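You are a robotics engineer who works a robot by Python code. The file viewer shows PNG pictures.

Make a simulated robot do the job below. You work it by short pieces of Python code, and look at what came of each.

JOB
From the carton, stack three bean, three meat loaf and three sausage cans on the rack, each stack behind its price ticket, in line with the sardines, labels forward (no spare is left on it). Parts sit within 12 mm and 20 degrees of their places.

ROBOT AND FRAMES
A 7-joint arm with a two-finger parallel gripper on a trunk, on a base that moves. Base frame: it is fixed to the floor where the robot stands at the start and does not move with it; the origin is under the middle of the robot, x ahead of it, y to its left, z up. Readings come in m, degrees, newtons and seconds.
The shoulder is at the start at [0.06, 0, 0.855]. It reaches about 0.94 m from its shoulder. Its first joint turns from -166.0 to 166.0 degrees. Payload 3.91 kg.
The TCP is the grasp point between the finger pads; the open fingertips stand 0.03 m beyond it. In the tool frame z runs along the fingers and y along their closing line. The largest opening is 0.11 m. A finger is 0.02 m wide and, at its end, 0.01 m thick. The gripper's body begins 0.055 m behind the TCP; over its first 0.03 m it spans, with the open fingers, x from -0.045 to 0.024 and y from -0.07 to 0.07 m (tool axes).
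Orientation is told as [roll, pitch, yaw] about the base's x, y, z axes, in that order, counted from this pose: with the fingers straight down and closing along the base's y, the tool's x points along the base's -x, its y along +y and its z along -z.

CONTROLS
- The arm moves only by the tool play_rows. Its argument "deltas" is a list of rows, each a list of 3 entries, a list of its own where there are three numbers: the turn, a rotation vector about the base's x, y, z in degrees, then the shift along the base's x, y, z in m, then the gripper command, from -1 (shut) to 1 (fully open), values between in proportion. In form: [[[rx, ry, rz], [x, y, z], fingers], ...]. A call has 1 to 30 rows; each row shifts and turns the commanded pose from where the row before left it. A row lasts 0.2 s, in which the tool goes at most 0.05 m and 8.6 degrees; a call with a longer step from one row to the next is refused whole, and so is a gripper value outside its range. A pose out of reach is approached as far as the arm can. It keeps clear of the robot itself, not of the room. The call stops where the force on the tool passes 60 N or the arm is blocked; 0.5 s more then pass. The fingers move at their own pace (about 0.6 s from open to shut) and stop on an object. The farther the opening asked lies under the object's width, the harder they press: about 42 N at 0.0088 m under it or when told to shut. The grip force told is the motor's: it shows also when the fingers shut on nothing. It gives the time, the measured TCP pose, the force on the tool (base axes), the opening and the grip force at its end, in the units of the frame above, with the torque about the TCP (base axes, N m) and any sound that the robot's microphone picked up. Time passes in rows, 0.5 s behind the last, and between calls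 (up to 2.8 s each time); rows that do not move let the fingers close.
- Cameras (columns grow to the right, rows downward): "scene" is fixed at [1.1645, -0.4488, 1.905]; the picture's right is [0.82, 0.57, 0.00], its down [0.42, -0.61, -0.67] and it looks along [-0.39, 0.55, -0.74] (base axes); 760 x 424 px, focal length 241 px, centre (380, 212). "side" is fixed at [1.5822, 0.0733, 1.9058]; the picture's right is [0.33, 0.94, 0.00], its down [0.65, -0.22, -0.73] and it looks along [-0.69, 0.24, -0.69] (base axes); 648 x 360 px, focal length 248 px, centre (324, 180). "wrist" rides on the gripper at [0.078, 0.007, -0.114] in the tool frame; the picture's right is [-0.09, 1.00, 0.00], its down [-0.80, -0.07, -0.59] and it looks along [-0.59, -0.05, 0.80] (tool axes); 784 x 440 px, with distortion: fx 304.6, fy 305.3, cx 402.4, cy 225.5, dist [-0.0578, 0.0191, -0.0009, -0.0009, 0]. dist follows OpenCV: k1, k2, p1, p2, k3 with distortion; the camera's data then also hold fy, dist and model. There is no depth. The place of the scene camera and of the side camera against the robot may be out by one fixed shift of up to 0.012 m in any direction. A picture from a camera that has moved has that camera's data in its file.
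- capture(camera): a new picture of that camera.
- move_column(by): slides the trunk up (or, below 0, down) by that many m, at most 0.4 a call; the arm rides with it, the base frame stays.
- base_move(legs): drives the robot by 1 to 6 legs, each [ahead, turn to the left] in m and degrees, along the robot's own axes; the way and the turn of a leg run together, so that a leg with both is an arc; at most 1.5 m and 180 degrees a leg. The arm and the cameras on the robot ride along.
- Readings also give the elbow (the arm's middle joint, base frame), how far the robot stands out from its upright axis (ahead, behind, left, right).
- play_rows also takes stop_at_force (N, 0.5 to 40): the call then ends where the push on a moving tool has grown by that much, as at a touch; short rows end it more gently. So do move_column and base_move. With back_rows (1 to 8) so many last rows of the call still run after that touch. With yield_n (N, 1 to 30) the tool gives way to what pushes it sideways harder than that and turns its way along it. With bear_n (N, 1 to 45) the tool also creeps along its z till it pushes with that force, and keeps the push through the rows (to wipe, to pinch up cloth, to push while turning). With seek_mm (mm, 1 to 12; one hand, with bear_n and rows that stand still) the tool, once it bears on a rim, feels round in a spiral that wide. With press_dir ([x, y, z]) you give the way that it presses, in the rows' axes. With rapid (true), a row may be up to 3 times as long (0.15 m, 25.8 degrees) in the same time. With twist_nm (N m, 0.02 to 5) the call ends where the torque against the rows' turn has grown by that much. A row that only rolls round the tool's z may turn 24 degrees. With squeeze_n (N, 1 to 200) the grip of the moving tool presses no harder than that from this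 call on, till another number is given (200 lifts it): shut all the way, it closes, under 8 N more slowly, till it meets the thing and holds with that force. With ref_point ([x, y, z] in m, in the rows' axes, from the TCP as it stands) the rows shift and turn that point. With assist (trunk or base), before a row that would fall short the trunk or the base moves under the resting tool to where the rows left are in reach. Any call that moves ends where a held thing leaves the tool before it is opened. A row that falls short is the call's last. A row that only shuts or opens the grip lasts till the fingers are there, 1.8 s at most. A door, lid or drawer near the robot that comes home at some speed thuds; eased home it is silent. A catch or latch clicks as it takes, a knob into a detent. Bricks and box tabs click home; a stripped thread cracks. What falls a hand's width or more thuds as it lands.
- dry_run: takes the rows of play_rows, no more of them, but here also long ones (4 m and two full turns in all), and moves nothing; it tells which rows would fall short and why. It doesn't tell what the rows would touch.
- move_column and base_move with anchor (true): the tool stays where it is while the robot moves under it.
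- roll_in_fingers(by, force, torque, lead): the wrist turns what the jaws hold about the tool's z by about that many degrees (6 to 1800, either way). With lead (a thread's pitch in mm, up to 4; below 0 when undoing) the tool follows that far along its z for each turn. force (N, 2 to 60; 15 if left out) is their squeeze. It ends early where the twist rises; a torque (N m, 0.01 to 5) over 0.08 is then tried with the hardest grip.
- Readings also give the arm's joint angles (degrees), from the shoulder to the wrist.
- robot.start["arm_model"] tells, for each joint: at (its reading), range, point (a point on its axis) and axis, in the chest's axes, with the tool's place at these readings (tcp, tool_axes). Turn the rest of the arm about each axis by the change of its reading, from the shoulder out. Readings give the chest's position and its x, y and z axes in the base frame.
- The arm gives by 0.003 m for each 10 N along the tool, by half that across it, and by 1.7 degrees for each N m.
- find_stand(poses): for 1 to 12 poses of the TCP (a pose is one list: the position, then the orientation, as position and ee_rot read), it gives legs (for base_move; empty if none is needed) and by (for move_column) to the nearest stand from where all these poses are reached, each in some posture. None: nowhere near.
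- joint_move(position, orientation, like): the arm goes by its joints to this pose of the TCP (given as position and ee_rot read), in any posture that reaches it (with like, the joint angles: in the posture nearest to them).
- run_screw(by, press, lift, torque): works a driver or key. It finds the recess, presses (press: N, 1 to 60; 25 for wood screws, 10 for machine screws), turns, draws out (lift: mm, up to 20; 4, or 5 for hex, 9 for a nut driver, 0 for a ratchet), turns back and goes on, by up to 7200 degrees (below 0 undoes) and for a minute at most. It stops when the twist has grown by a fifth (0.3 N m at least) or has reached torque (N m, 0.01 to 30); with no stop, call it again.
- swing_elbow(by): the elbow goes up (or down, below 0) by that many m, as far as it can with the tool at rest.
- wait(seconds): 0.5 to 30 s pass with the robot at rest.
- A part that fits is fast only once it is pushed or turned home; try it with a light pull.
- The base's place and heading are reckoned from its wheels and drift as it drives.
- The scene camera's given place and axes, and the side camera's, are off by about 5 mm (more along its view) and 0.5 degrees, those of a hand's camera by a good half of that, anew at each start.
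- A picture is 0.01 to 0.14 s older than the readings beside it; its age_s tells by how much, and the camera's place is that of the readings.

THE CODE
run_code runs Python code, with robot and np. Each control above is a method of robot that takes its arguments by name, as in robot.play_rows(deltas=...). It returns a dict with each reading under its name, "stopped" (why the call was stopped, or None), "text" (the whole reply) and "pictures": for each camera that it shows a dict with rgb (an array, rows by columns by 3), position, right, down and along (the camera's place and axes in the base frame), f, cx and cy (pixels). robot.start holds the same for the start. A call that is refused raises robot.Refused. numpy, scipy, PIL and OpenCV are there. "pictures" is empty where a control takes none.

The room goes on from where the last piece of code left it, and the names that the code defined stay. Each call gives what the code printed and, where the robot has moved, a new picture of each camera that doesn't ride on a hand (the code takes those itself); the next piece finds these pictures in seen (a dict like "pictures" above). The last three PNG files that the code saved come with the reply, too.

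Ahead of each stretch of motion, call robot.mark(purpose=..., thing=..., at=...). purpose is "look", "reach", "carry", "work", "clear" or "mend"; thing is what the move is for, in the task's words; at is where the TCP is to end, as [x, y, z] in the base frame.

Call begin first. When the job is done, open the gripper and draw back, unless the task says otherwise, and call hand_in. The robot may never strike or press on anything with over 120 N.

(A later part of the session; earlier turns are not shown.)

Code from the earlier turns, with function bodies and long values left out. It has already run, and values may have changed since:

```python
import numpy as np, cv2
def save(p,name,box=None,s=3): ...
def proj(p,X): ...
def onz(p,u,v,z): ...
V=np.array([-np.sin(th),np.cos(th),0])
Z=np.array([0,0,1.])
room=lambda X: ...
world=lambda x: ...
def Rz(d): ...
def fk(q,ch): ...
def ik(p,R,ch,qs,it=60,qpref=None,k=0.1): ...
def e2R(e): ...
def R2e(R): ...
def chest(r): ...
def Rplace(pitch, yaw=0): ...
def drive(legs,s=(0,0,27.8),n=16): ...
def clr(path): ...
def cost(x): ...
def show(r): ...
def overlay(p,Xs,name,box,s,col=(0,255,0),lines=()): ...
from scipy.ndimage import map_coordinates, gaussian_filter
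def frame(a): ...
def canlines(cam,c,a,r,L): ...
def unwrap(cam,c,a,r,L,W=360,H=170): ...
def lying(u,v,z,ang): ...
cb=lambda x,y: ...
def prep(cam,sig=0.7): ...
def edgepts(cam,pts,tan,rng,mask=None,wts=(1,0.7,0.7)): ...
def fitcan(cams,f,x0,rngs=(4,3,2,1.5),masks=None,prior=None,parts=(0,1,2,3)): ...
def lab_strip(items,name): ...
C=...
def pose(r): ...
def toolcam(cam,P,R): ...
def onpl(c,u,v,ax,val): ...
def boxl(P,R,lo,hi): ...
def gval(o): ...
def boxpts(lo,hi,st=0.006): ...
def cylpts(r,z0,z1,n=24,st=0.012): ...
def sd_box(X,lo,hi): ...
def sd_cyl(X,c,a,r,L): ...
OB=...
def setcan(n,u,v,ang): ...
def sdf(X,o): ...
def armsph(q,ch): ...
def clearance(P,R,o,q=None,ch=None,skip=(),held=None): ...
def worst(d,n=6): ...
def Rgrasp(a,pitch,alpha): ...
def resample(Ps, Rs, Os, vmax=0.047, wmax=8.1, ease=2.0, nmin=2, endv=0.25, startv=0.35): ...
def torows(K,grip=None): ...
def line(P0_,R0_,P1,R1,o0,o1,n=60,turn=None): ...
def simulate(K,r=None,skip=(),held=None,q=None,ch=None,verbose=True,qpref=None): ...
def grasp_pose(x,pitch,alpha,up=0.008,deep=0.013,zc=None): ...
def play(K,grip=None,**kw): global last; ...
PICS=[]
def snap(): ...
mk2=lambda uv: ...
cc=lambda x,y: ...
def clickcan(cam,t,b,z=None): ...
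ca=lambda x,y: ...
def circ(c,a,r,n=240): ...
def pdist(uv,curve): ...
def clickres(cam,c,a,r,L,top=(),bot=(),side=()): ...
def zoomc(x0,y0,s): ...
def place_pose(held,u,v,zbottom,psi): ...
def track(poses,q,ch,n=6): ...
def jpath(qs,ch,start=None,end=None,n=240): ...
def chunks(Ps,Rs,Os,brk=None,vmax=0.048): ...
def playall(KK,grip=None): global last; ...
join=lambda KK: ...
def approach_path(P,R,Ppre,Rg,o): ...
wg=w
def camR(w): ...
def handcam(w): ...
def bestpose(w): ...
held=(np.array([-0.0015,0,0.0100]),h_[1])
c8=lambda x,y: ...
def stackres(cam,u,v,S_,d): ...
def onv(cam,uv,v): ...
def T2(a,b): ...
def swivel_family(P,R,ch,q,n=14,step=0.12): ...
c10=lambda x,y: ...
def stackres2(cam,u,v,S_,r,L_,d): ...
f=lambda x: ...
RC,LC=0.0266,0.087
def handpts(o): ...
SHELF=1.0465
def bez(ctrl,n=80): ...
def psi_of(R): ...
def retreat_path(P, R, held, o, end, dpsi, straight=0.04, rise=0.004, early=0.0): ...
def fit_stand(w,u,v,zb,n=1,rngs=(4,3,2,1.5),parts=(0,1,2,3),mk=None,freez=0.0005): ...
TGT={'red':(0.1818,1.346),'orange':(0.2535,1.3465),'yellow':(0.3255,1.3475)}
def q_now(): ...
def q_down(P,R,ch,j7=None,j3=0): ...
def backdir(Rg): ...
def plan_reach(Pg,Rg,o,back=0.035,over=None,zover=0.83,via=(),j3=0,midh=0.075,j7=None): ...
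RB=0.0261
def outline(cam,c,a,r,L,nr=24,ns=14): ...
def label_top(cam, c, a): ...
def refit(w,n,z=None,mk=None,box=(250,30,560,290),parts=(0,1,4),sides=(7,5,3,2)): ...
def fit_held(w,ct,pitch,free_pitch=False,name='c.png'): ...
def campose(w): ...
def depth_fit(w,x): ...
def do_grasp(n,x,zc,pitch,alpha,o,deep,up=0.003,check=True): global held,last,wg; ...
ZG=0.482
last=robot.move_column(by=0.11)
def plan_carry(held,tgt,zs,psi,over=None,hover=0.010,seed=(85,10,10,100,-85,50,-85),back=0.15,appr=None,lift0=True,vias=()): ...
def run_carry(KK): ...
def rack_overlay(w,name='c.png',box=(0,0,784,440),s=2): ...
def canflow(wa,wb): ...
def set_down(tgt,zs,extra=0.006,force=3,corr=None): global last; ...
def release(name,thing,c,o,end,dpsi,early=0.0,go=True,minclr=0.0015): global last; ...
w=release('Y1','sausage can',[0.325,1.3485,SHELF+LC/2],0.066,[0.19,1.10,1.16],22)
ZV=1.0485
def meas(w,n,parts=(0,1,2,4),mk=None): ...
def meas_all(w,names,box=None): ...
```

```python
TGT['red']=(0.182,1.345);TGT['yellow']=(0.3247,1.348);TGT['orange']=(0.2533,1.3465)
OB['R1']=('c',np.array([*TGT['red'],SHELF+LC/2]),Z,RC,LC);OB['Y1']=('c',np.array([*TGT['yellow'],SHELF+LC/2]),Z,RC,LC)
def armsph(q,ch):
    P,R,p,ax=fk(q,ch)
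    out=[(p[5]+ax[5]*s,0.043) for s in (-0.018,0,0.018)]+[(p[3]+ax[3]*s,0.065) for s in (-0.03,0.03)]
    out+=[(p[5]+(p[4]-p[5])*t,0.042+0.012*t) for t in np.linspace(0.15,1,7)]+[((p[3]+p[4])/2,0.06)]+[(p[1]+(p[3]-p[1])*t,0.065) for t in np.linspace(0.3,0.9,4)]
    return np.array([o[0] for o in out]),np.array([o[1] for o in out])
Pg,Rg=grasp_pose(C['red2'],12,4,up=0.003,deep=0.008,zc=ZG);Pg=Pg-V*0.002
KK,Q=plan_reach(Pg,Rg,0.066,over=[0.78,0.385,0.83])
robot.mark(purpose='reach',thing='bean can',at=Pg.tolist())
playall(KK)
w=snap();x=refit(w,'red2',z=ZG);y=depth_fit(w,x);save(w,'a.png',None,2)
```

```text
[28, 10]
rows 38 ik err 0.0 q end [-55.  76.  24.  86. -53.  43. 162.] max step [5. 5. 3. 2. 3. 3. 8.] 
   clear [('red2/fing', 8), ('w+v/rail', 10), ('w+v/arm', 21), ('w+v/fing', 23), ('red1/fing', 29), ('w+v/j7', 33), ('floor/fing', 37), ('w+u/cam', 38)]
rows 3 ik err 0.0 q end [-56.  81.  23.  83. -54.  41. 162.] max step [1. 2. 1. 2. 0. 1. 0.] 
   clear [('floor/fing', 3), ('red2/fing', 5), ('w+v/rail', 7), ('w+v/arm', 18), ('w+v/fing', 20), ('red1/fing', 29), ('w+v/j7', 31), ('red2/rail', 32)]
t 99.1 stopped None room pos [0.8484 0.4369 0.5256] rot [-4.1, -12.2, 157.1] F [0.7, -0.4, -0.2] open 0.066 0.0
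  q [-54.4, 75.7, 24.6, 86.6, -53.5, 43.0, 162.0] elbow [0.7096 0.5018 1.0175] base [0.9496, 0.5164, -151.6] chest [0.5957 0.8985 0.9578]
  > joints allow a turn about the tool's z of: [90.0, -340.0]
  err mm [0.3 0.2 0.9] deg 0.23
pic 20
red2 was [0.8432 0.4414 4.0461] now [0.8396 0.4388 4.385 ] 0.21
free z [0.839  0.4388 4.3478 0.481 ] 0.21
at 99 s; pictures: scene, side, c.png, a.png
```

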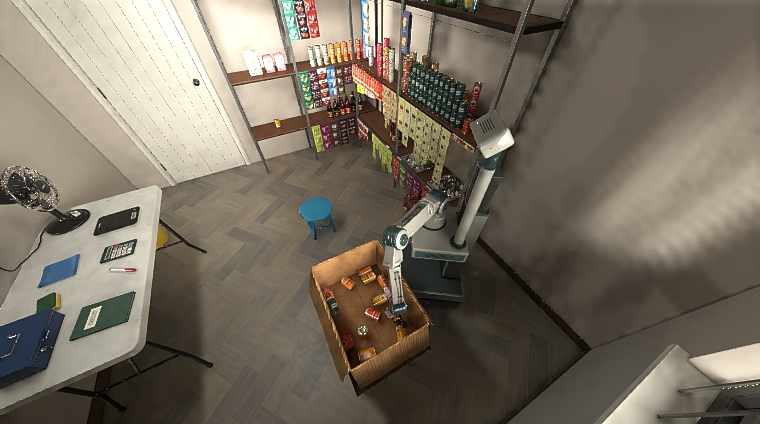

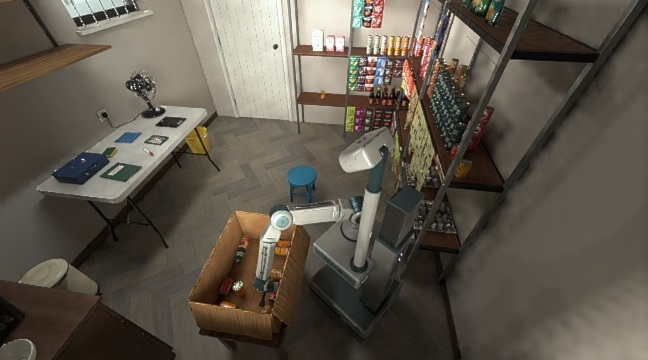

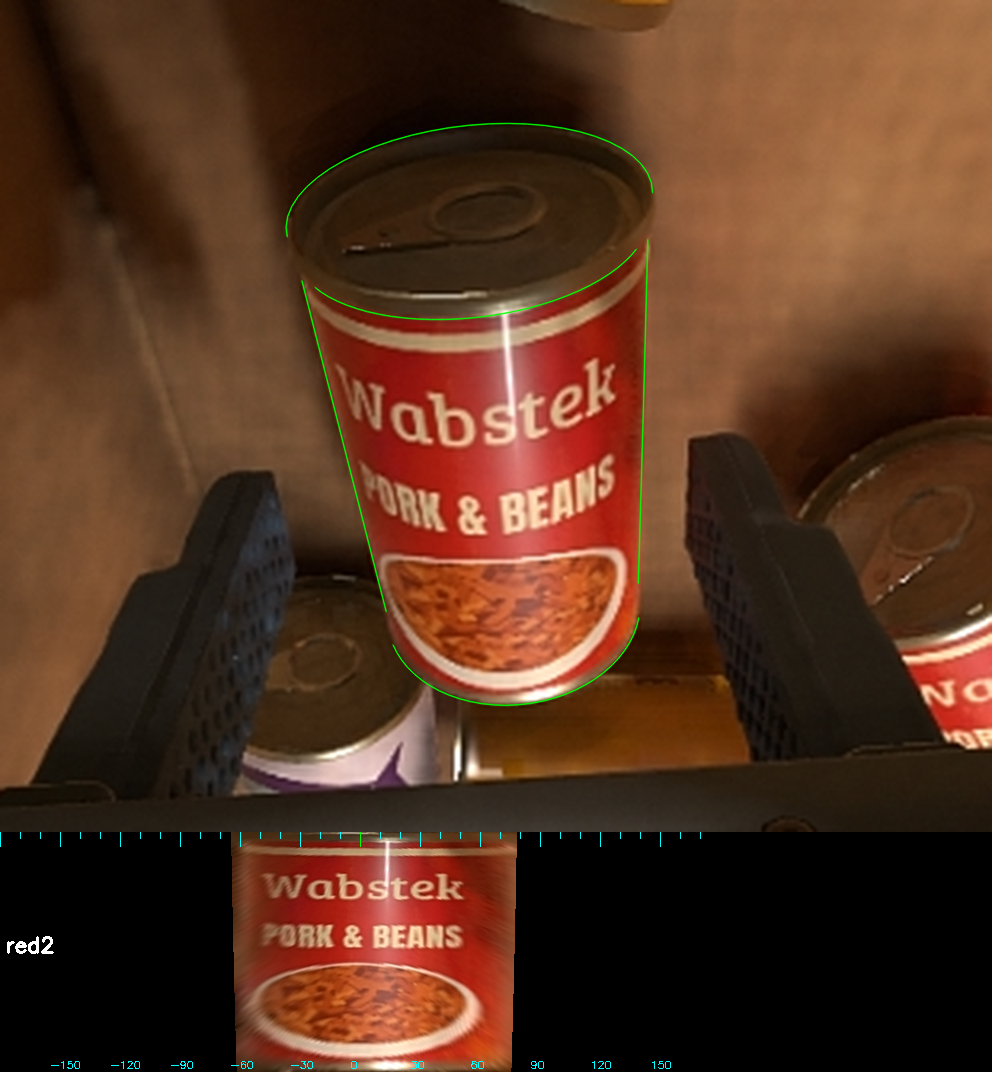

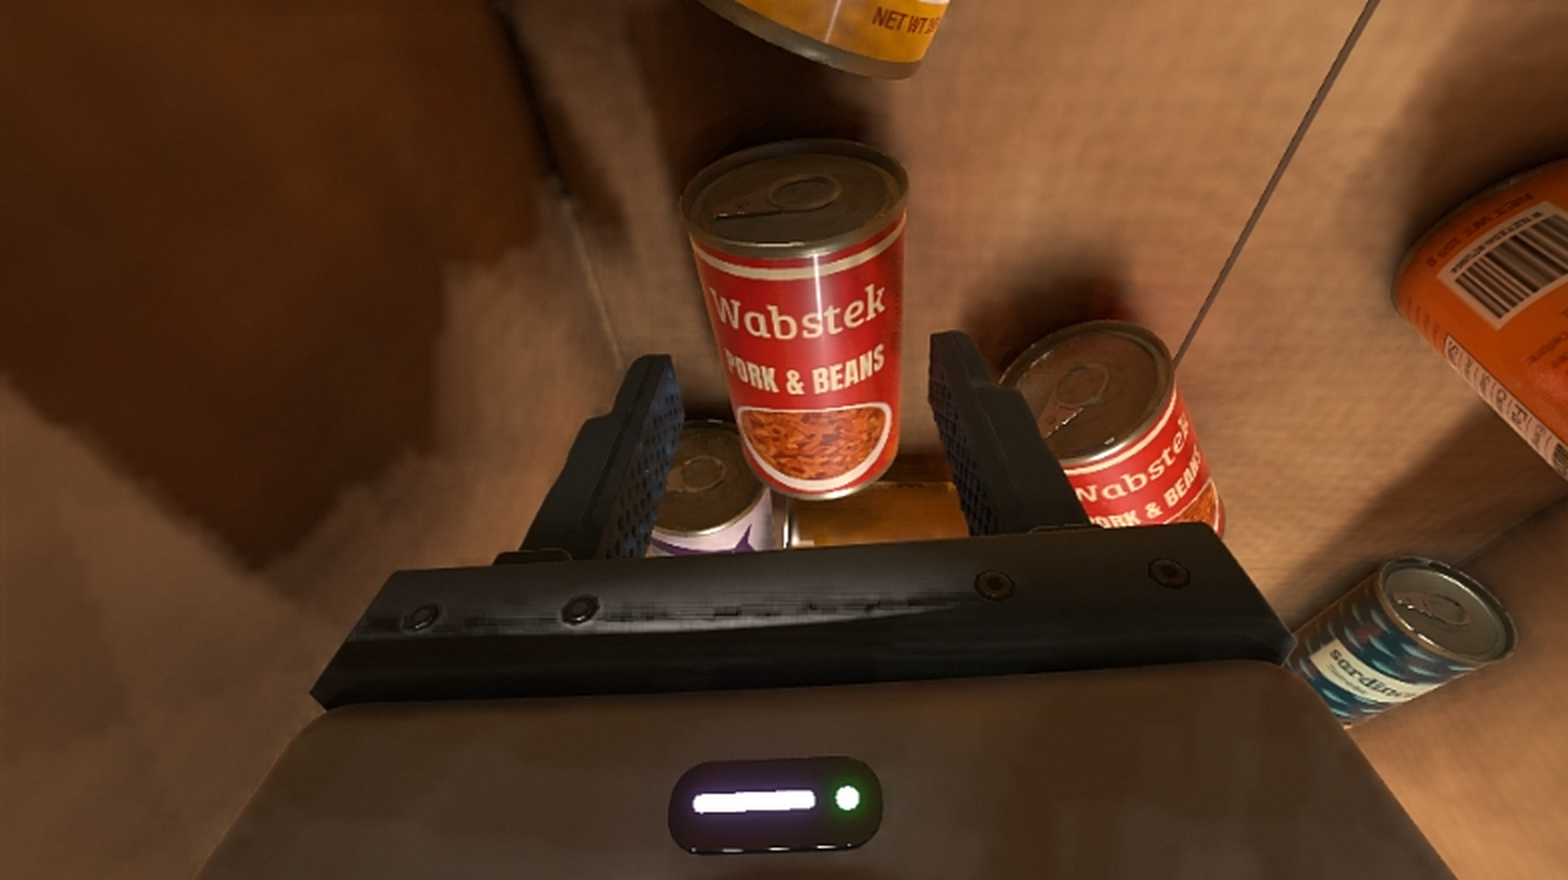

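```python
print('wall foot',room(onz(w,565/2,200/2,0.4548)),room(onz(w,617/2,360/2,0.4548)),room(onz(w,505/2,10/2,0.4548)))
do_grasp('red2',y[:3],(y[3]+ZG)/2,12,3,0.065,0.0075)
```

```text
wall foot [0.8651 0.5106 0.4548] [0.8044 0.5101 0.4548] [0.9122 0.5106 0.4548]
rows 4 ik err 0.0 q end [-56.  80.  22.  84. -56.  40. 164.] max step [0. 1. 1. 1. 1. 1. 1.] 
   clear [('floor/fing', 2), ('red2/fing', 5), ('w+v/rail', 6), ('w+v/arm', 15), ('w+v/fing', 21), ('red1/fing', 27), ('w+v/j7', 29), ('red2/rail', 31)]
t 100.4 stopped None room pos [0.8439 0.4392 0.49  ] rot [-3.4, -11.9, 157.0] F [-0.4, 0.3, -0.1] open 0.065 0.1
  q [-55.2, 79.5, 23.0, 84.5, -55.7, 40.3, 163.5] elbow [0.7135 0.502  0.9875] base [0.9496, 0.5164, -151.6] chest [0.5966 0.8985 0.9555]
  > joints allow a turn about the tool's z of: [90.0, -340.0]
t 101.3 stopped None room pos [0.8439 0.4392 0.4896] rot [-3.4, -11.9, 157.1] F [0.0, 0.7, -0.2] open 0.0519 41.8
  q [-55.2, 79.6, 23.0, 84.4, -55.6, 40.3, 163.4] elbow [0.7135 0.502  0.9875] base [0.9496, 0.5164, -151.6] chest [0.5965 0.8986 0.9555]
  > mean force: [-0.02, 0.57, 0.48]
  > joints allow a turn about the tool's z of: [90.0, -340.0]
pic 21
held [-0.002  -0.0005  0.008  11.8653] before [-0.0015  0.0006  0.0087] 0.21
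at 101 s; pictures: scene, side, c.png
```

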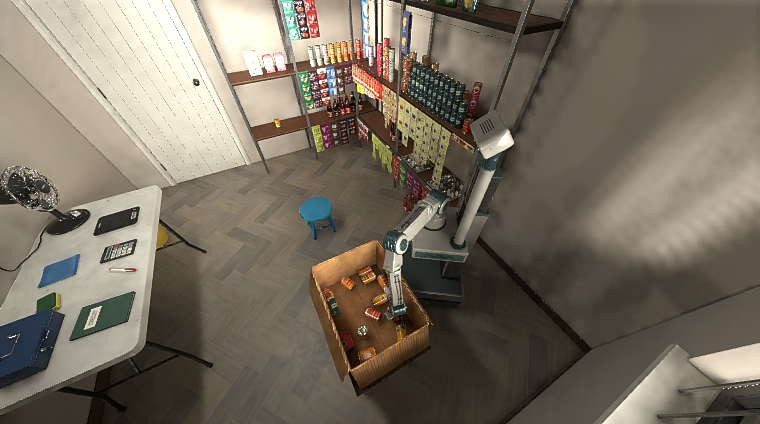

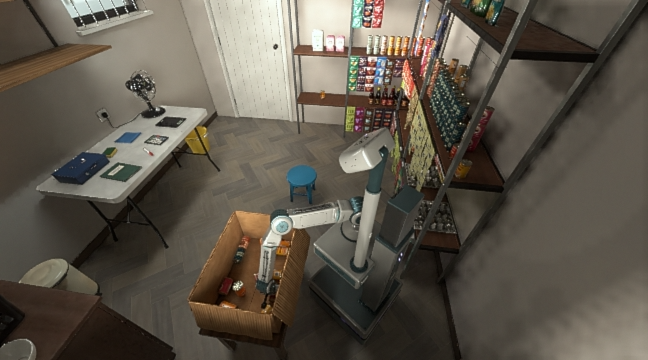

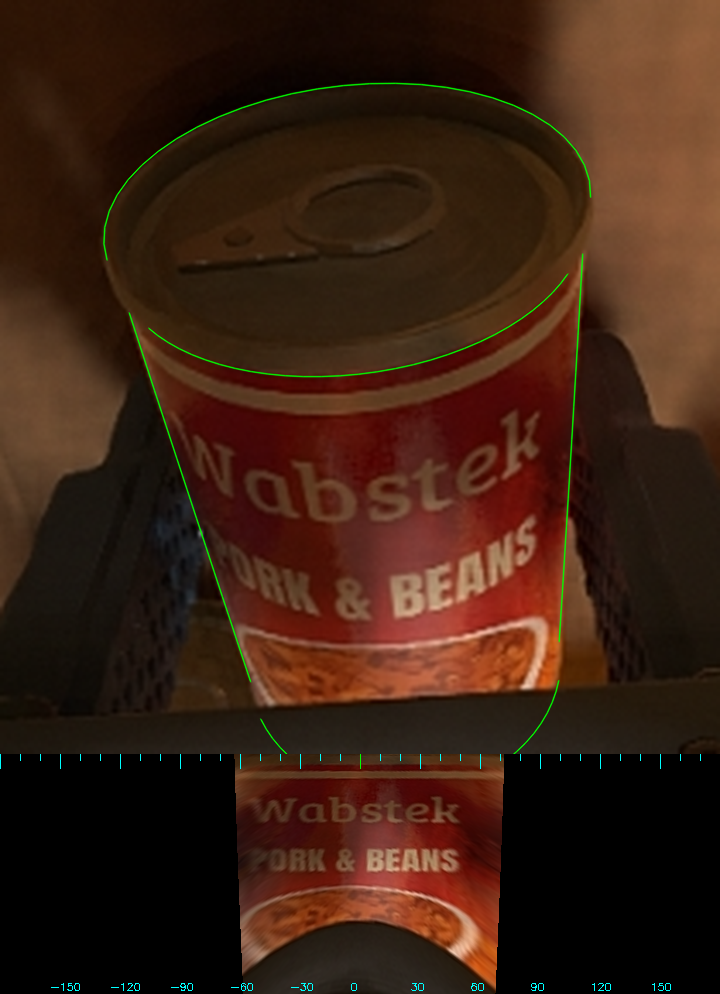

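```python
OB['w+v']=('b',(0.48,0.509,0.45),(1.02,0.59,0.735))
SHELF=1.046
PSI=2
KK,Q=plan_carry(held,TGT['red'],SHELF+LC,PSI,over=[0.78,0.385,0.82],hover=0.009,back=0.13)
for k,q in list(zip(join(KK),Q))[::3]:print(room(k[0]).round(3),room(k[1][:,2]).round(2),q.round())
```

```text
[30, 15] break at [0.1667 0.8681 1.1921]
rows 45 ik err 0.0 q end [ 78.  15. -19.  96. -88.  45. -74.] max step [ 5.  5.  4.  3.  3.  5. 10.] 
   clear [('floor/can', 2), ('floor/fing', 3), ('w+v/rail', 8), ('sardend/fing', 9), ('R1/can', 9), ('w+v/arm', 18), ('lav/can', 19), ('sardend/can', 21)]
rows 2 ik err 0.0 q end [ 78.  15. -19.  97. -89.  45. -72.] max step [0. 0. 0. 1. 1. 0. 1.] 
   clear [('sardend/fing', 6), ('R1/fing', 32), ('sardend/rail', 32), ('R1/box', 49), ('R1/rail', 52), ('sardines/rail', 55), ('sardend/box', 61), ('sardines/fing', 62)]
[0.844 0.439 0.49 ] [-0.21  0.04 -0.98] [-55.  80.  23.  84. -56.  40. 163.]
[0.844 0.436 0.559] [-0.21  0.04 -0.98] [-53.  71.  26.  91. -53.  43. 162.]
[0.832 0.414 0.697] [-0.2   0.04 -0.98] [-46.  56.  33.  96. -46.  53. 155.]
[0.776 0.384 0.825] [-0.21  0.04 -0.98] [-35.  43.  39.  97. -39.  64. 142.]
[0.674 0.374 0.924] [-0.29  0.04 -0.96] [-22.  32.  43.  98. -37.  73. 121.]
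[0.552 0.392 0.995] [-0.41  0.07 -0.91] [ -8.  22.  45. 100. -37.  80.  96.]
[0.429 0.442 1.049] [-0.53  0.17 -0.83] [  6.  14.  43. 103. -40.  84.  68.]
[0.32  0.523 1.094] [-0.59  0.34 -0.73] [ 18.   6.  38. 105. -45.  86.  39.]
[0.237 0.632 1.134] [-0.58  0.54 -0.61] [ 28.   1.  30. 108. -52.  87.  10.]
[0.184 0.761 1.169] [-0.48  0.73 -0.49] [ 37.  -3.  21. 110. -60.  86. -17.]
[0.167 0.868 1.192] [-0.36  0.85 -0.39] [ 44.  -4.  13. 111. -66.  85. -37.]
[0.166 0.976 1.21 ] [-0.23  0.92 -0.31] [ 51.  -4.   5. 111. -73.  81. -54.]
[0.18  1.115 1.221] [-0.08  0.97 -0.23] [ 61.  -2.  -6. 109. -81.  72. -71.]
[0.186 1.233 1.209] [-0.03  0.98 -0.2 ] [ 69.   5. -14. 104. -86.  58. -75.]
[0.183 1.303 1.194] [-0.03  0.98 -0.21] [ 75.  11. -18.  99. -88.  49. -74.]
[0.182 1.338 1.189] [-0.03  0.98 -0.21] [ 78.  15. -19.  96. -88.  45. -74.]
at 101 s; pictures: none, as the robot has not moved
```

```python
def plan_carry(held,tgt,zs,psi,over=None,hover=0.009,seed=(85,10,10,100,-85,50,-85),back=0.13,appr=None,lift0=True,vias=(),slow=0.018):
    ch=chest(last);P,R=pose(last);qn=q_now();g=room(P);b=backdir(R)
    over=np.array([g[0]-0.08,min(g[1],0.36),0.82]) if over is None else np.array(over)
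    ups=([(P+b*0.04,R),(P+b*0.11,R)] if lift0 else [])+[(world(over),R)]
    lift=track(ups,qn,ch)
    Pf,Rf=place_pose(held,*tgt,zs+hover,psi);d=Rz(psi if appr is None else appr)@V
    qf,e=ik(Pf,Rf,ch,np.radians(seed));assert e<1e-3
    outs=track([(Pf-d*0.03+Z*0.004,Rf),(Pf-d*0.07+Z*0.010,Rf),(Pf-d*back+Z*0.016,Rf)],qf,ch)
    Ps,Rs,t=jpath([qn]+lift+list(vias)+outs[::-1]+[qf],ch,(P,R),(Pf,Rf),n=400)
    dd=np.linalg.norm(np.diff(Ps,axis=0),axis=1);dist=np.r_[np.cumsum(dd[::-1])[::-1],0];d0=np.r_[0,np.cumsum(dd)]
    vm=np.minimum(np.interp(dist,[0.03,0.2],[slow,0.048]),np.interp(d0,[0,0.1],[0.025 if lift0 else 0.048,0.048]))
    KK=chunks(Ps,Rs,np.full(len(Ps),0.052),brk=int(np.argmax(Ps[:,2]>over[2])),vmax=vm);print([len(k)-1 for k in KK],'break at',room(KK[0][-1][0]))
    Q=simulate(join(KK),held=held)
    K2=resample(*line(Pf,Rf,Pf-Z*hover,Rf,0.052,0.058));simulate(K2,q=np.radians(Q[-1]))
    return KK,Q
KK,Q=plan_carry(held,TGT['red'],SHELF+LC,PSI,over=[0.78,0.385,0.82])
robot.mark(purpose='carry',thing='bean can',at=place_pose(held,*TGT['red'],SHELF+LC,PSI)[0].tolist())
w=run_carry(KK);fit_held(w,held[0],12,name=None);rack_overlay(w)
```

```text
[15, 30] break at [0.5973 0.3848 0.9666]
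rows 45 ik err 0.0 q end [ 78.  15. -20.  96. -88.  45. -74.] max step [5. 5. 4. 3. 3. 5. 9.] 
   clear [('floor/can', 2), ('floor/fing', 3), ('w+v/rail', 8), ('sardend/fing', 9), ('R1/can', 9), ('w+v/arm', 18), ('lav/can', 19), ('sardend/can', 21)]
rows 2 ik err 0.0 q end [ 77.  15. -20.  97. -89.  44. -72.] max step [0. 0. 0. 1. 1. 0. 1.] 
   clear [('sardend/fing', 6), ('R1/fing', 32), ('sardend/rail', 32), ('R1/box', 49), ('R1/rail', 52), ('sardines/rail', 55), ('sardend/box', 61), ('sardines/fing', 62)]
t 104.9 stopped None room pos [0.5984 0.384  0.9652] rot [-10.6, -19.2, 173.8] F [-0.5, -1.0, -1.4] open 0.0519 41.9
  q [-13.7, 25.6, 43.6, 100.2, -37.3, 76.6, 106.4] elbow [0.5237 0.6625 1.2904] base [0.9496, 0.5164, -151.6] chest [0.5965 0.8984 0.9577]
  > joints allow a turn about the tool's z of: [70.0, -300.0]
  err mm [ 1.  -0.8 -1.4] deg 0.35
pic 22
[(0.0, 0.0, 0.89), (0.0, 0.0, 0.91)]
t 111.3 stopped None room pos [0.1817 1.336  1.1889] rot [0.6, 78.1, -115.6] F [-0.7, 0.6, -2.3] open 0.0519 42.1
  q [76.3, 15.0, -20.9, 96.0, -87.4, 44.8, -73.8] elbow [0.4428 0.9095 1.3157] base [0.9496, 0.5164, -151.6] chest [0.5958 0.8986 0.9582]
  > joints allow a turn about the tool's z of: [240.0, -100.0]
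  err mm [-0.6 -1.5 -0.2] deg 0.41
pic 23
[(0.0, 0.5, 0.89), (0.0, 0.5, 0.89)]
can centre [0.1811 1.3444 1.1859] axis [-0.0028  0.0001  1.    ]
held [-0.0023 -0.0006  0.0086 11.99  ] before [-0.002  -0.0005  0.008 ] 0.23
at 111 s; pictures: scene, side, c.png
```

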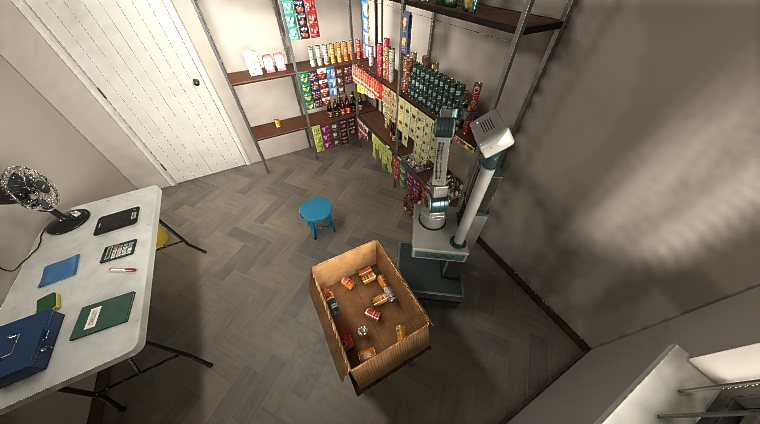

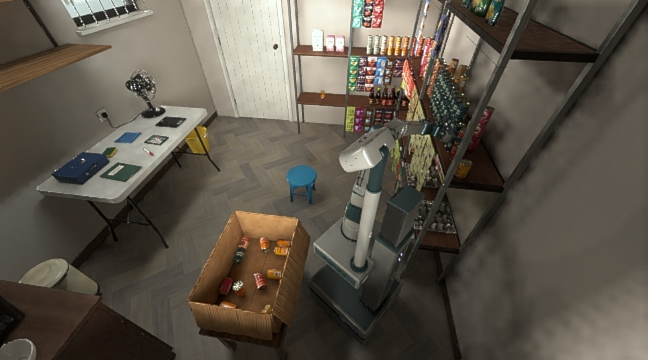

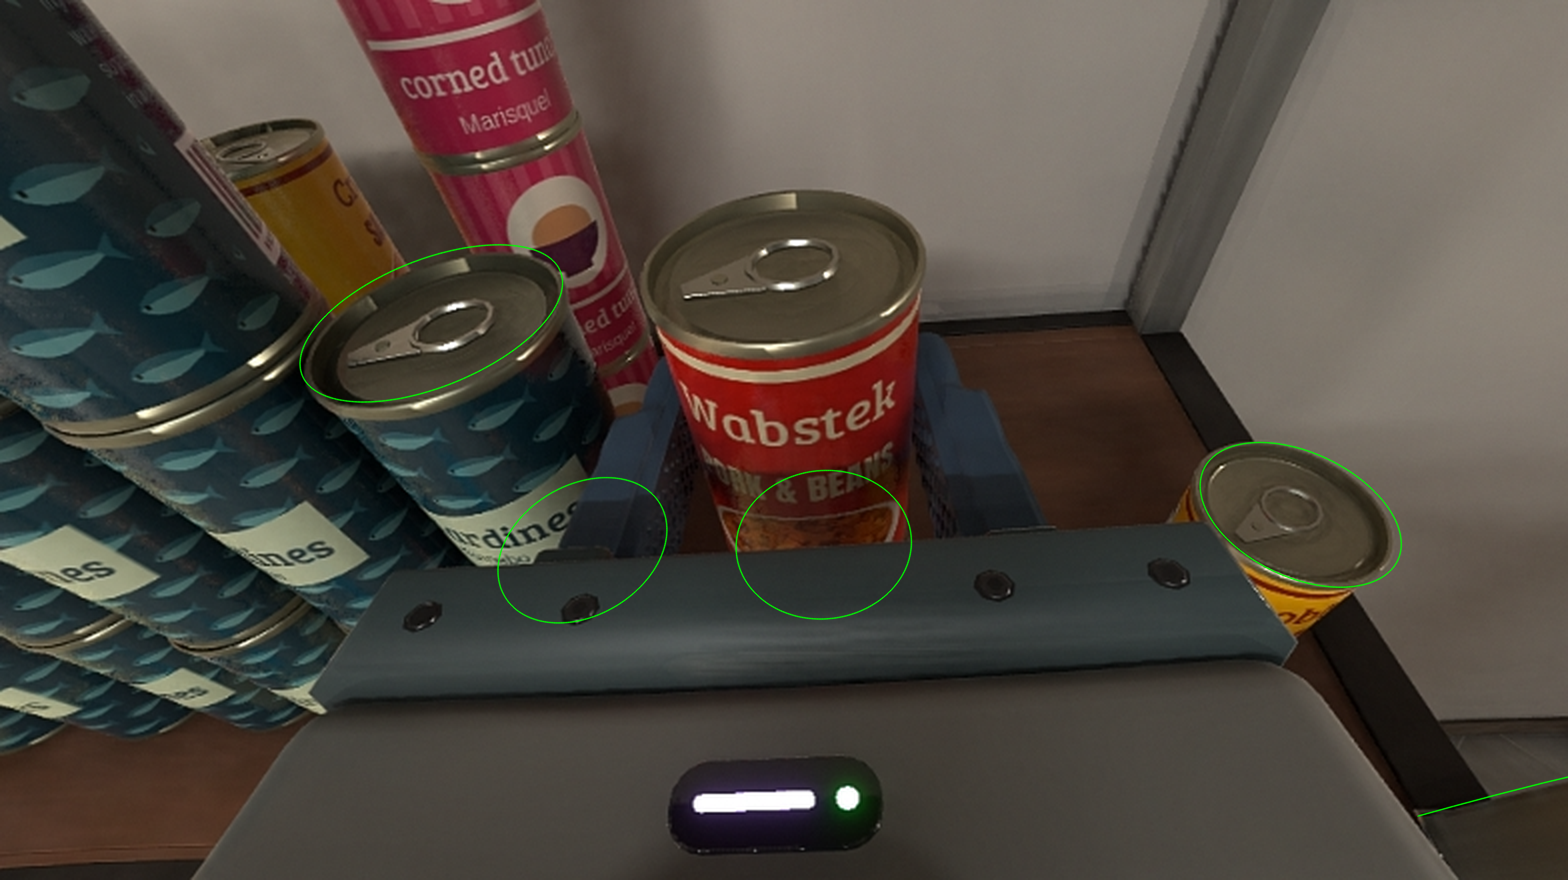

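```python
c=set_down(TGT['red'],SHELF+LC)
```

```text
correct [0.9089 0.6131 0.    ] height 0.00941466143143277
t 112.8 stopped stopped in row 5: the force on the tool changed by as much as was asked; the commanded pose now lies on the row's line, as far along as the tool got room pos [0.1841 1.3373 1.1814] rot [0.9, 78.0, -115.4] F [0.4, 0.4, -2.1] open 0.0519 42.4
  q [76.2, 15.3, -21.3, 97.0, -88.6, 44.5, -72.0] elbow [0.4411 0.9089 1.3152] base [0.9496, 0.5164, -151.6] chest [0.5959 0.8985 0.9581]
  > joints allow a turn about the tool's z of: [240.0, -100.0]
  > stopped in row 5: the force on the tool changed by as much as was asked; the commanded pose now lies on the row's line, as far along as the tool got
pic 24
can centre [0.1836 1.3457 1.1782] bottom 1.1347 axis [-0.0039  0.0017  1.    ] [(0.0, 0.5, 0.91), (0.0, 0.5, 0.9)] [-0.02, -0.04, -0.02]
at 113 s; pictures: scene, side
```

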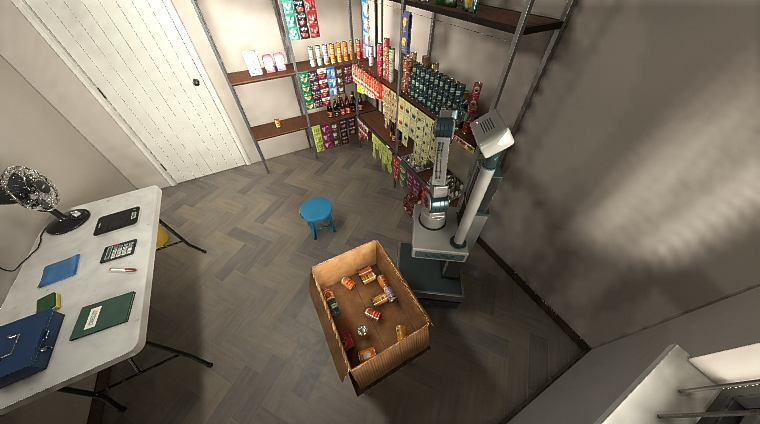

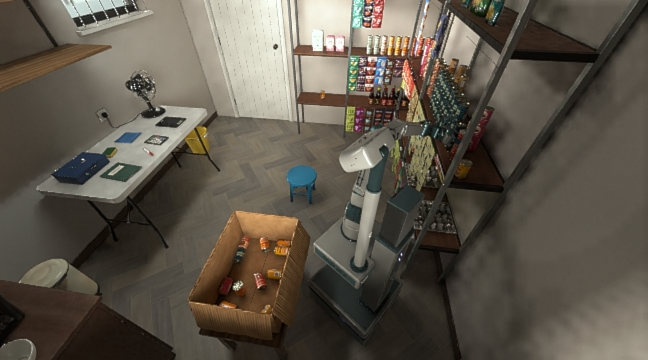

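```python
w=release('R2','bean can',c,0.059,[0.16,1.10,1.225],6)
meas_all(w,['R1','R2','Y1'])
```

```text
rows 10 ik err 0.0 q end [ 56.  -1.  -7. 108. -82.  73. -76.] max step [4. 3. 3. 2. 2. 5. 1.] 
   clear [('R2/fing', 3), ('sardend/fing', 7), ('R2/rail', 30), ('sardend/rail', 31), ('R1/fing', 33), ('R2/box', 43), ('R1/box', 49), ('R1/rail', 53)]
t 113.3 stopped None room pos [0.184  1.3375 1.1813] rot [0.6, 78.1, -115.7] F [0.3, -0.8, -0.5] open 0.0589 0.1
  q [76.3, 15.3, -21.3, 97.0, -88.6, 44.5, -71.9] elbow [0.4411 0.9089 1.3152] base [0.9496, 0.5164, -151.6] chest [0.596  0.8984 0.9582]
  > mean force: [-0.05, -0.21, -0.67]
  > joints allow a turn about the tool's z of: [240.0, -100.0]
t 115.7 stopped None room pos [0.1592 1.0912 1.2288] rot [0.2, 78.3, -110.0] F [0.3, -0.2, 0.5] open 0.0589 0.1
  q [54.3, -0.6, -8.2, 107.8, -82.7, 73.6, -75.3] elbow [0.5288 0.8566 1.3373] base [0.9496, 0.5164, -151.6] chest [0.596  0.8984 0.9582]
  > joints allow a turn about the tool's z of: [240.0, -90.0]
  err mm [-1.8 -1.4  0.2] deg 0.33
pic 25
R1 [0.1823 1.3444] 0.31
R2 [0.1825 1.3435] 0.39
Y1 [0.323  1.3476] 0.28
at 116 s; pictures: scene, side, c.png, b.png, a.png
```

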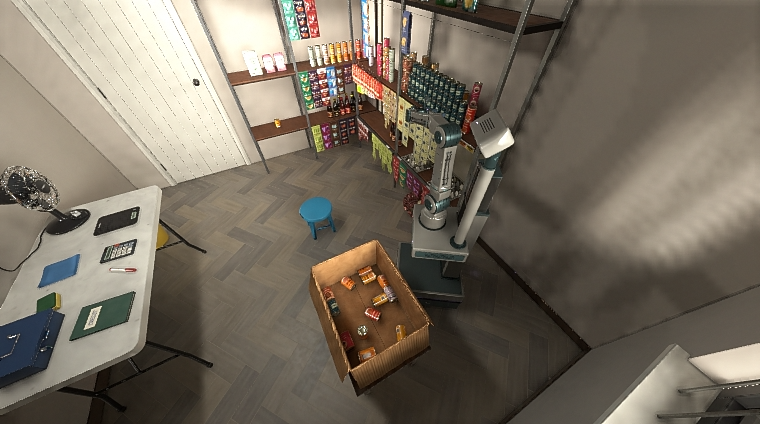

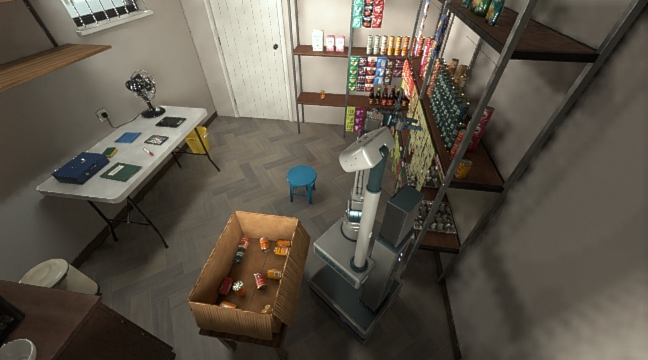

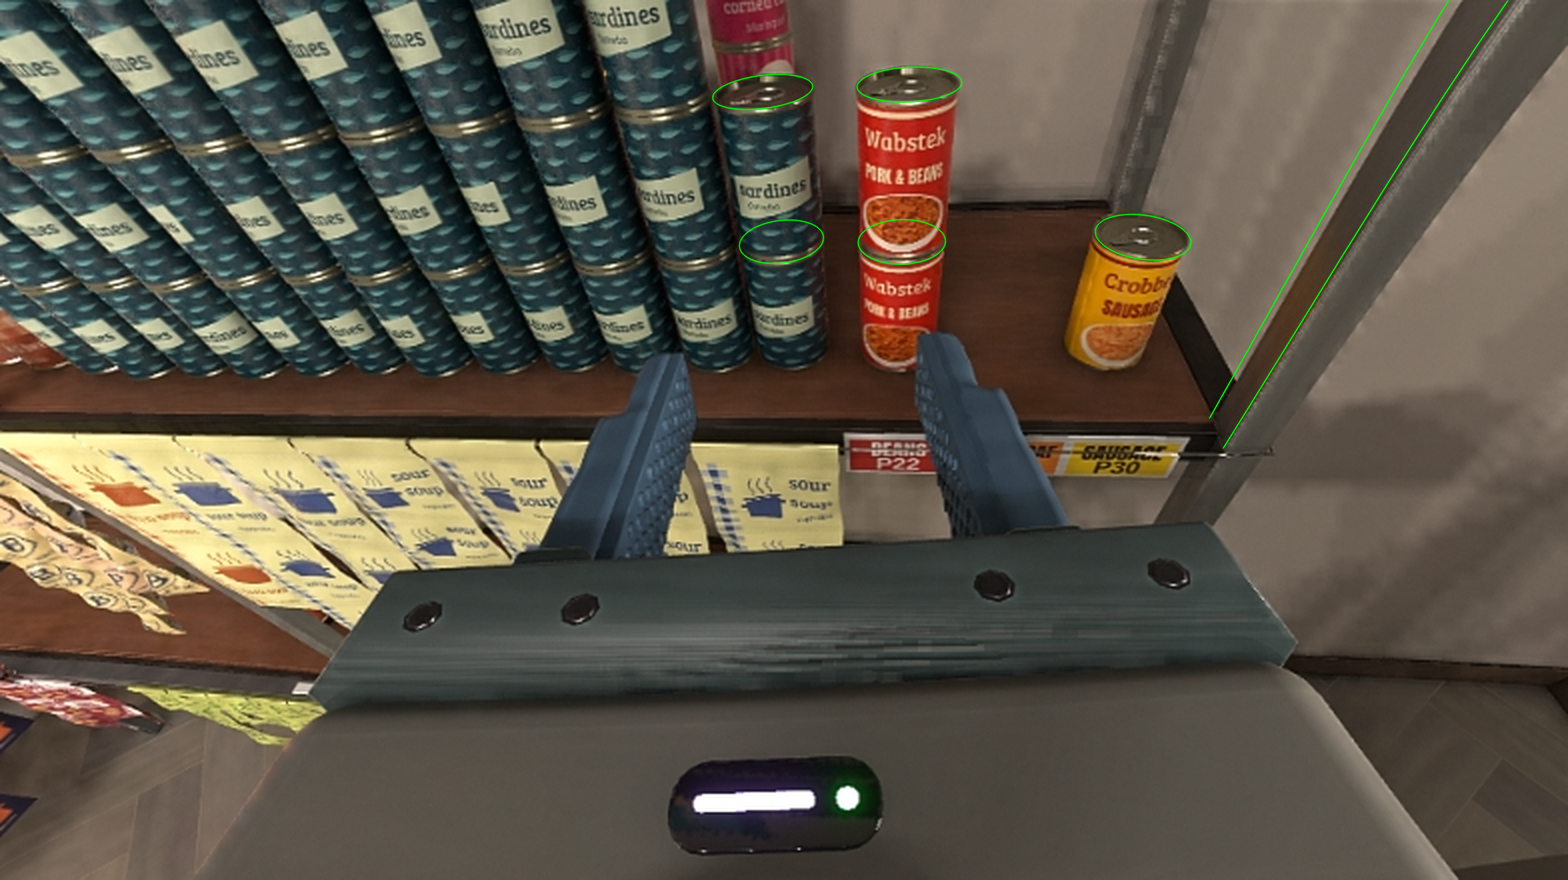

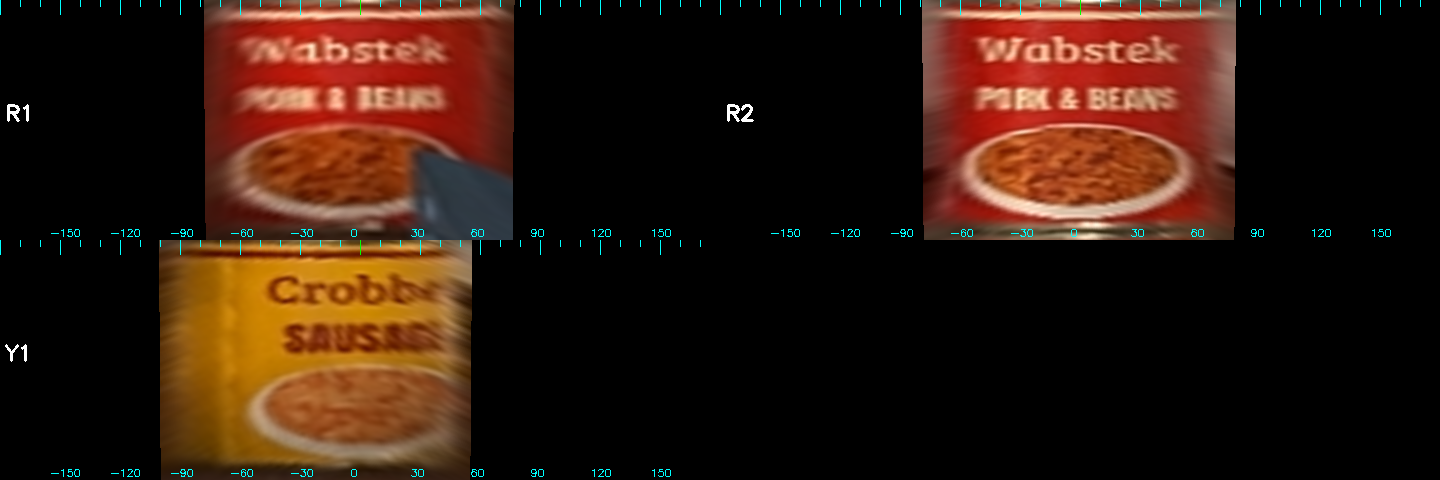

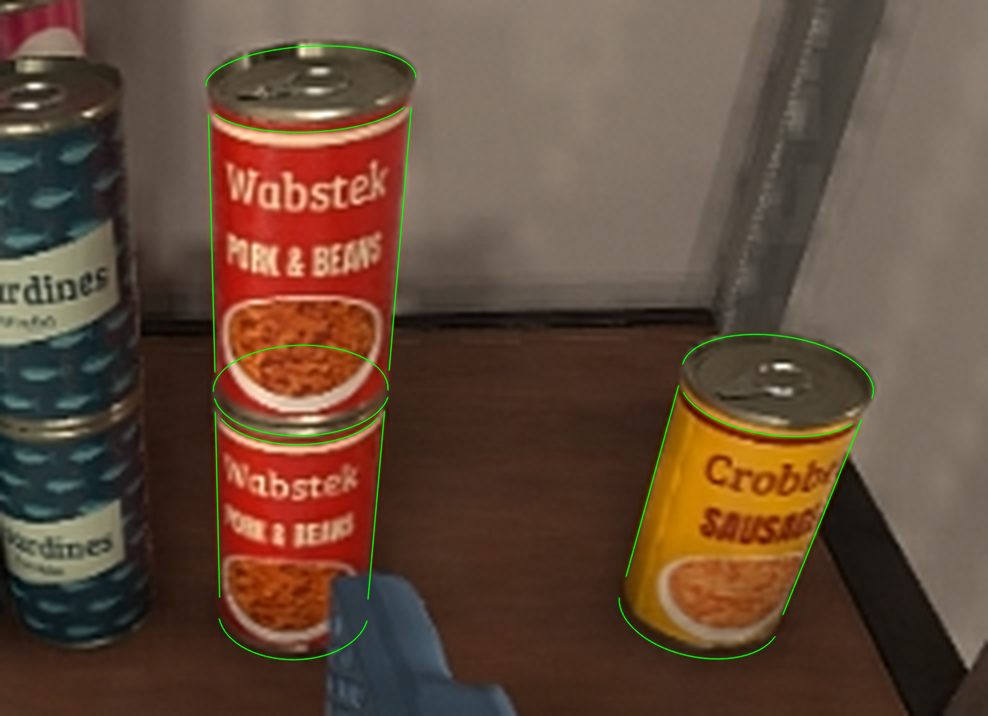

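```python
OB['R2']=('c',np.array([0.1825,1.3448,SHELF+1.5*LC]),Z,RC,LC);OB['Y1']=('c',np.array([0.3242,1.348,SHELF+LC/2]),Z,RC,LC);TGT['yellow']=(0.3245,1.348)
for p in [(793,369),(720,373),(645,372),(578,373),(508,374),(442,377),(375,375),(895,373),(1105,372)]: print(room(onz(w,p[0]/2-.25,p[1]/2-.25,1.049))[:2].round(4),end=' ')
print()
for n in ('red1','y2'):
    print(n,C[n])
    for i in (1,4):
        x,e=fitcan([PICS[i]],lambda x:(*lying(x[0],x[1],ZG,x[2]),RB,LC),C[n],prior=np.array([.004,.004,3]),rngs=(3,2,1.5),parts=(0,1,4));print('  ',i,x,round(e,2))
Pg,Rg=grasp_pose(C['red1'],12,2,up=0.006,deep=0.007,zc=ZG)
KK,Q=plan_reach(Pg,Rg,0.064,over=[0.73,0.33,0.83])
```

```text
[0.1088 1.3229] [0.0565 1.3179] [-0.0002  1.3185] [-0.0524  1.3169] [-0.1092  1.3154] [-0.1638  1.3116] [-0.2253  1.3135] [0.1805 1.3197] [0.3207 1.3235] 
red1 [ 0.788  0.337 35.8  ]
   1 [ 0.7878  0.3362 35.5121] 0.15
   4 [ 0.7873  0.3354 35.99  ] 0.19
y2 [  0.7359   0.4068 -89.359 ]
   1 [  0.7337   0.4063 -87.5686] 0.41
   4 [  0.7335   0.4053 -88.0052] 0.52
[27, 10]
rows 37 ik err 0.0 q end [-50.  76.  20.  81. -58.  38. 126.] max step [5. 5. 3. 3. 4. 3. 8.] 
   clear [('y2/fing', 1), ('red1/fing', 8), ('floor/fing', 38), ('oU/fing', 45), ('oU/rail', 48), ('red1/rail', 66), ('y2/rail', 78), ('red1/box', 78)]
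rows 3 ik err 0.0 q end [-51.  81.  19.  77. -59.  36. 126.] max step [0. 2. 1. 2. 0. 1. 0.] 
   clear [('y2/fing', -4), ('floor/fing', 3), ('red1/fing', 5), ('oU/rail', 30), ('red1/rail', 31), ('red1/box', 43), ('y2/rail', 44), ('oU/fing', 45)]
at 116 s; pictures: none, as the robot has not moved
```

```python
C['y2']=np.array([.734,.406,-88.2]);setcan('y2',*C['y2']);C['red1']=np.array([.7877,.336,35.7]);setcan('red1',*C['red1'])
Pg,Rg=grasp_pose(C['red1'],10,0,up=0.012,deep=0.006,zc=ZG)
KK,Q=plan_reach(Pg,Rg,0.061,over=[0.73,0.33,0.83],back=0.045)
robot.mark(purpose='reach',thing='bean can',at=Pg.tolist())
playall(KK)
w=snap();x=refit(w,'red1',z=ZG);y=depth_fit(w,x)
overlay(w,[],'a.png',(0,0,784,440),2,lines=canlines(w,*lying(*C['y2'][:2],ZG,C['y2'][2]),RB,LC));
```

```text
[27, 10]
rows 37 ik err 0.0 q end [-50.  74.  18.  84. -56.  33. 125.] max step [5. 5. 3. 3. 4. 3. 7.] 
   clear [('y2/fing', 11), ('red1/fing', 11), ('oU/fing', 48), ('floor/fing', 49), ('oU/rail', 59), ('red1/rail', 76), ('lav/fing', 80), ('w+v/cam', 82)]
rows 3 ik err 0.0 q end [-51.  80.  17.  78. -57.  32. 126.] max step [1. 3. 1. 3. 0. 1. 0.] 
   clear [('y2/fing', 2), ('floor/fing', 4), ('red1/fing', 4), ('red1/rail', 31), ('oU/rail', 31), ('y2/rail', 41), ('red1/box', 42), ('oU/fing', 48)]
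t 124.0 stopped None room pos [0.7985 0.3453 0.5308] rot [-0.3, -10.0, -172.0] F [-0.1, 0.4, 0.1] open 0.0604 0.1
  q [-49.9, 74.7, 18.7, 83.0, -56.4, 34.0, 125.5] elbow [0.6764 0.4891 1.0242] base [0.9496, 0.5164, -151.6] chest [0.5972 0.8984 0.959 ]
  > joints allow a turn about the tool's z of: [130.0, -300.0]
  err mm [ 0.2  1.7 -2.1] deg 0.3
pic 26
red1 was [ 0.7877  0.336  35.7   ] now [ 0.787   0.333  35.7377] 0.36
free z [ 0.7865  0.3327 35.7842  0.481 ] 0.26
at 124 s; pictures: scene, side, c.png, a.png
```

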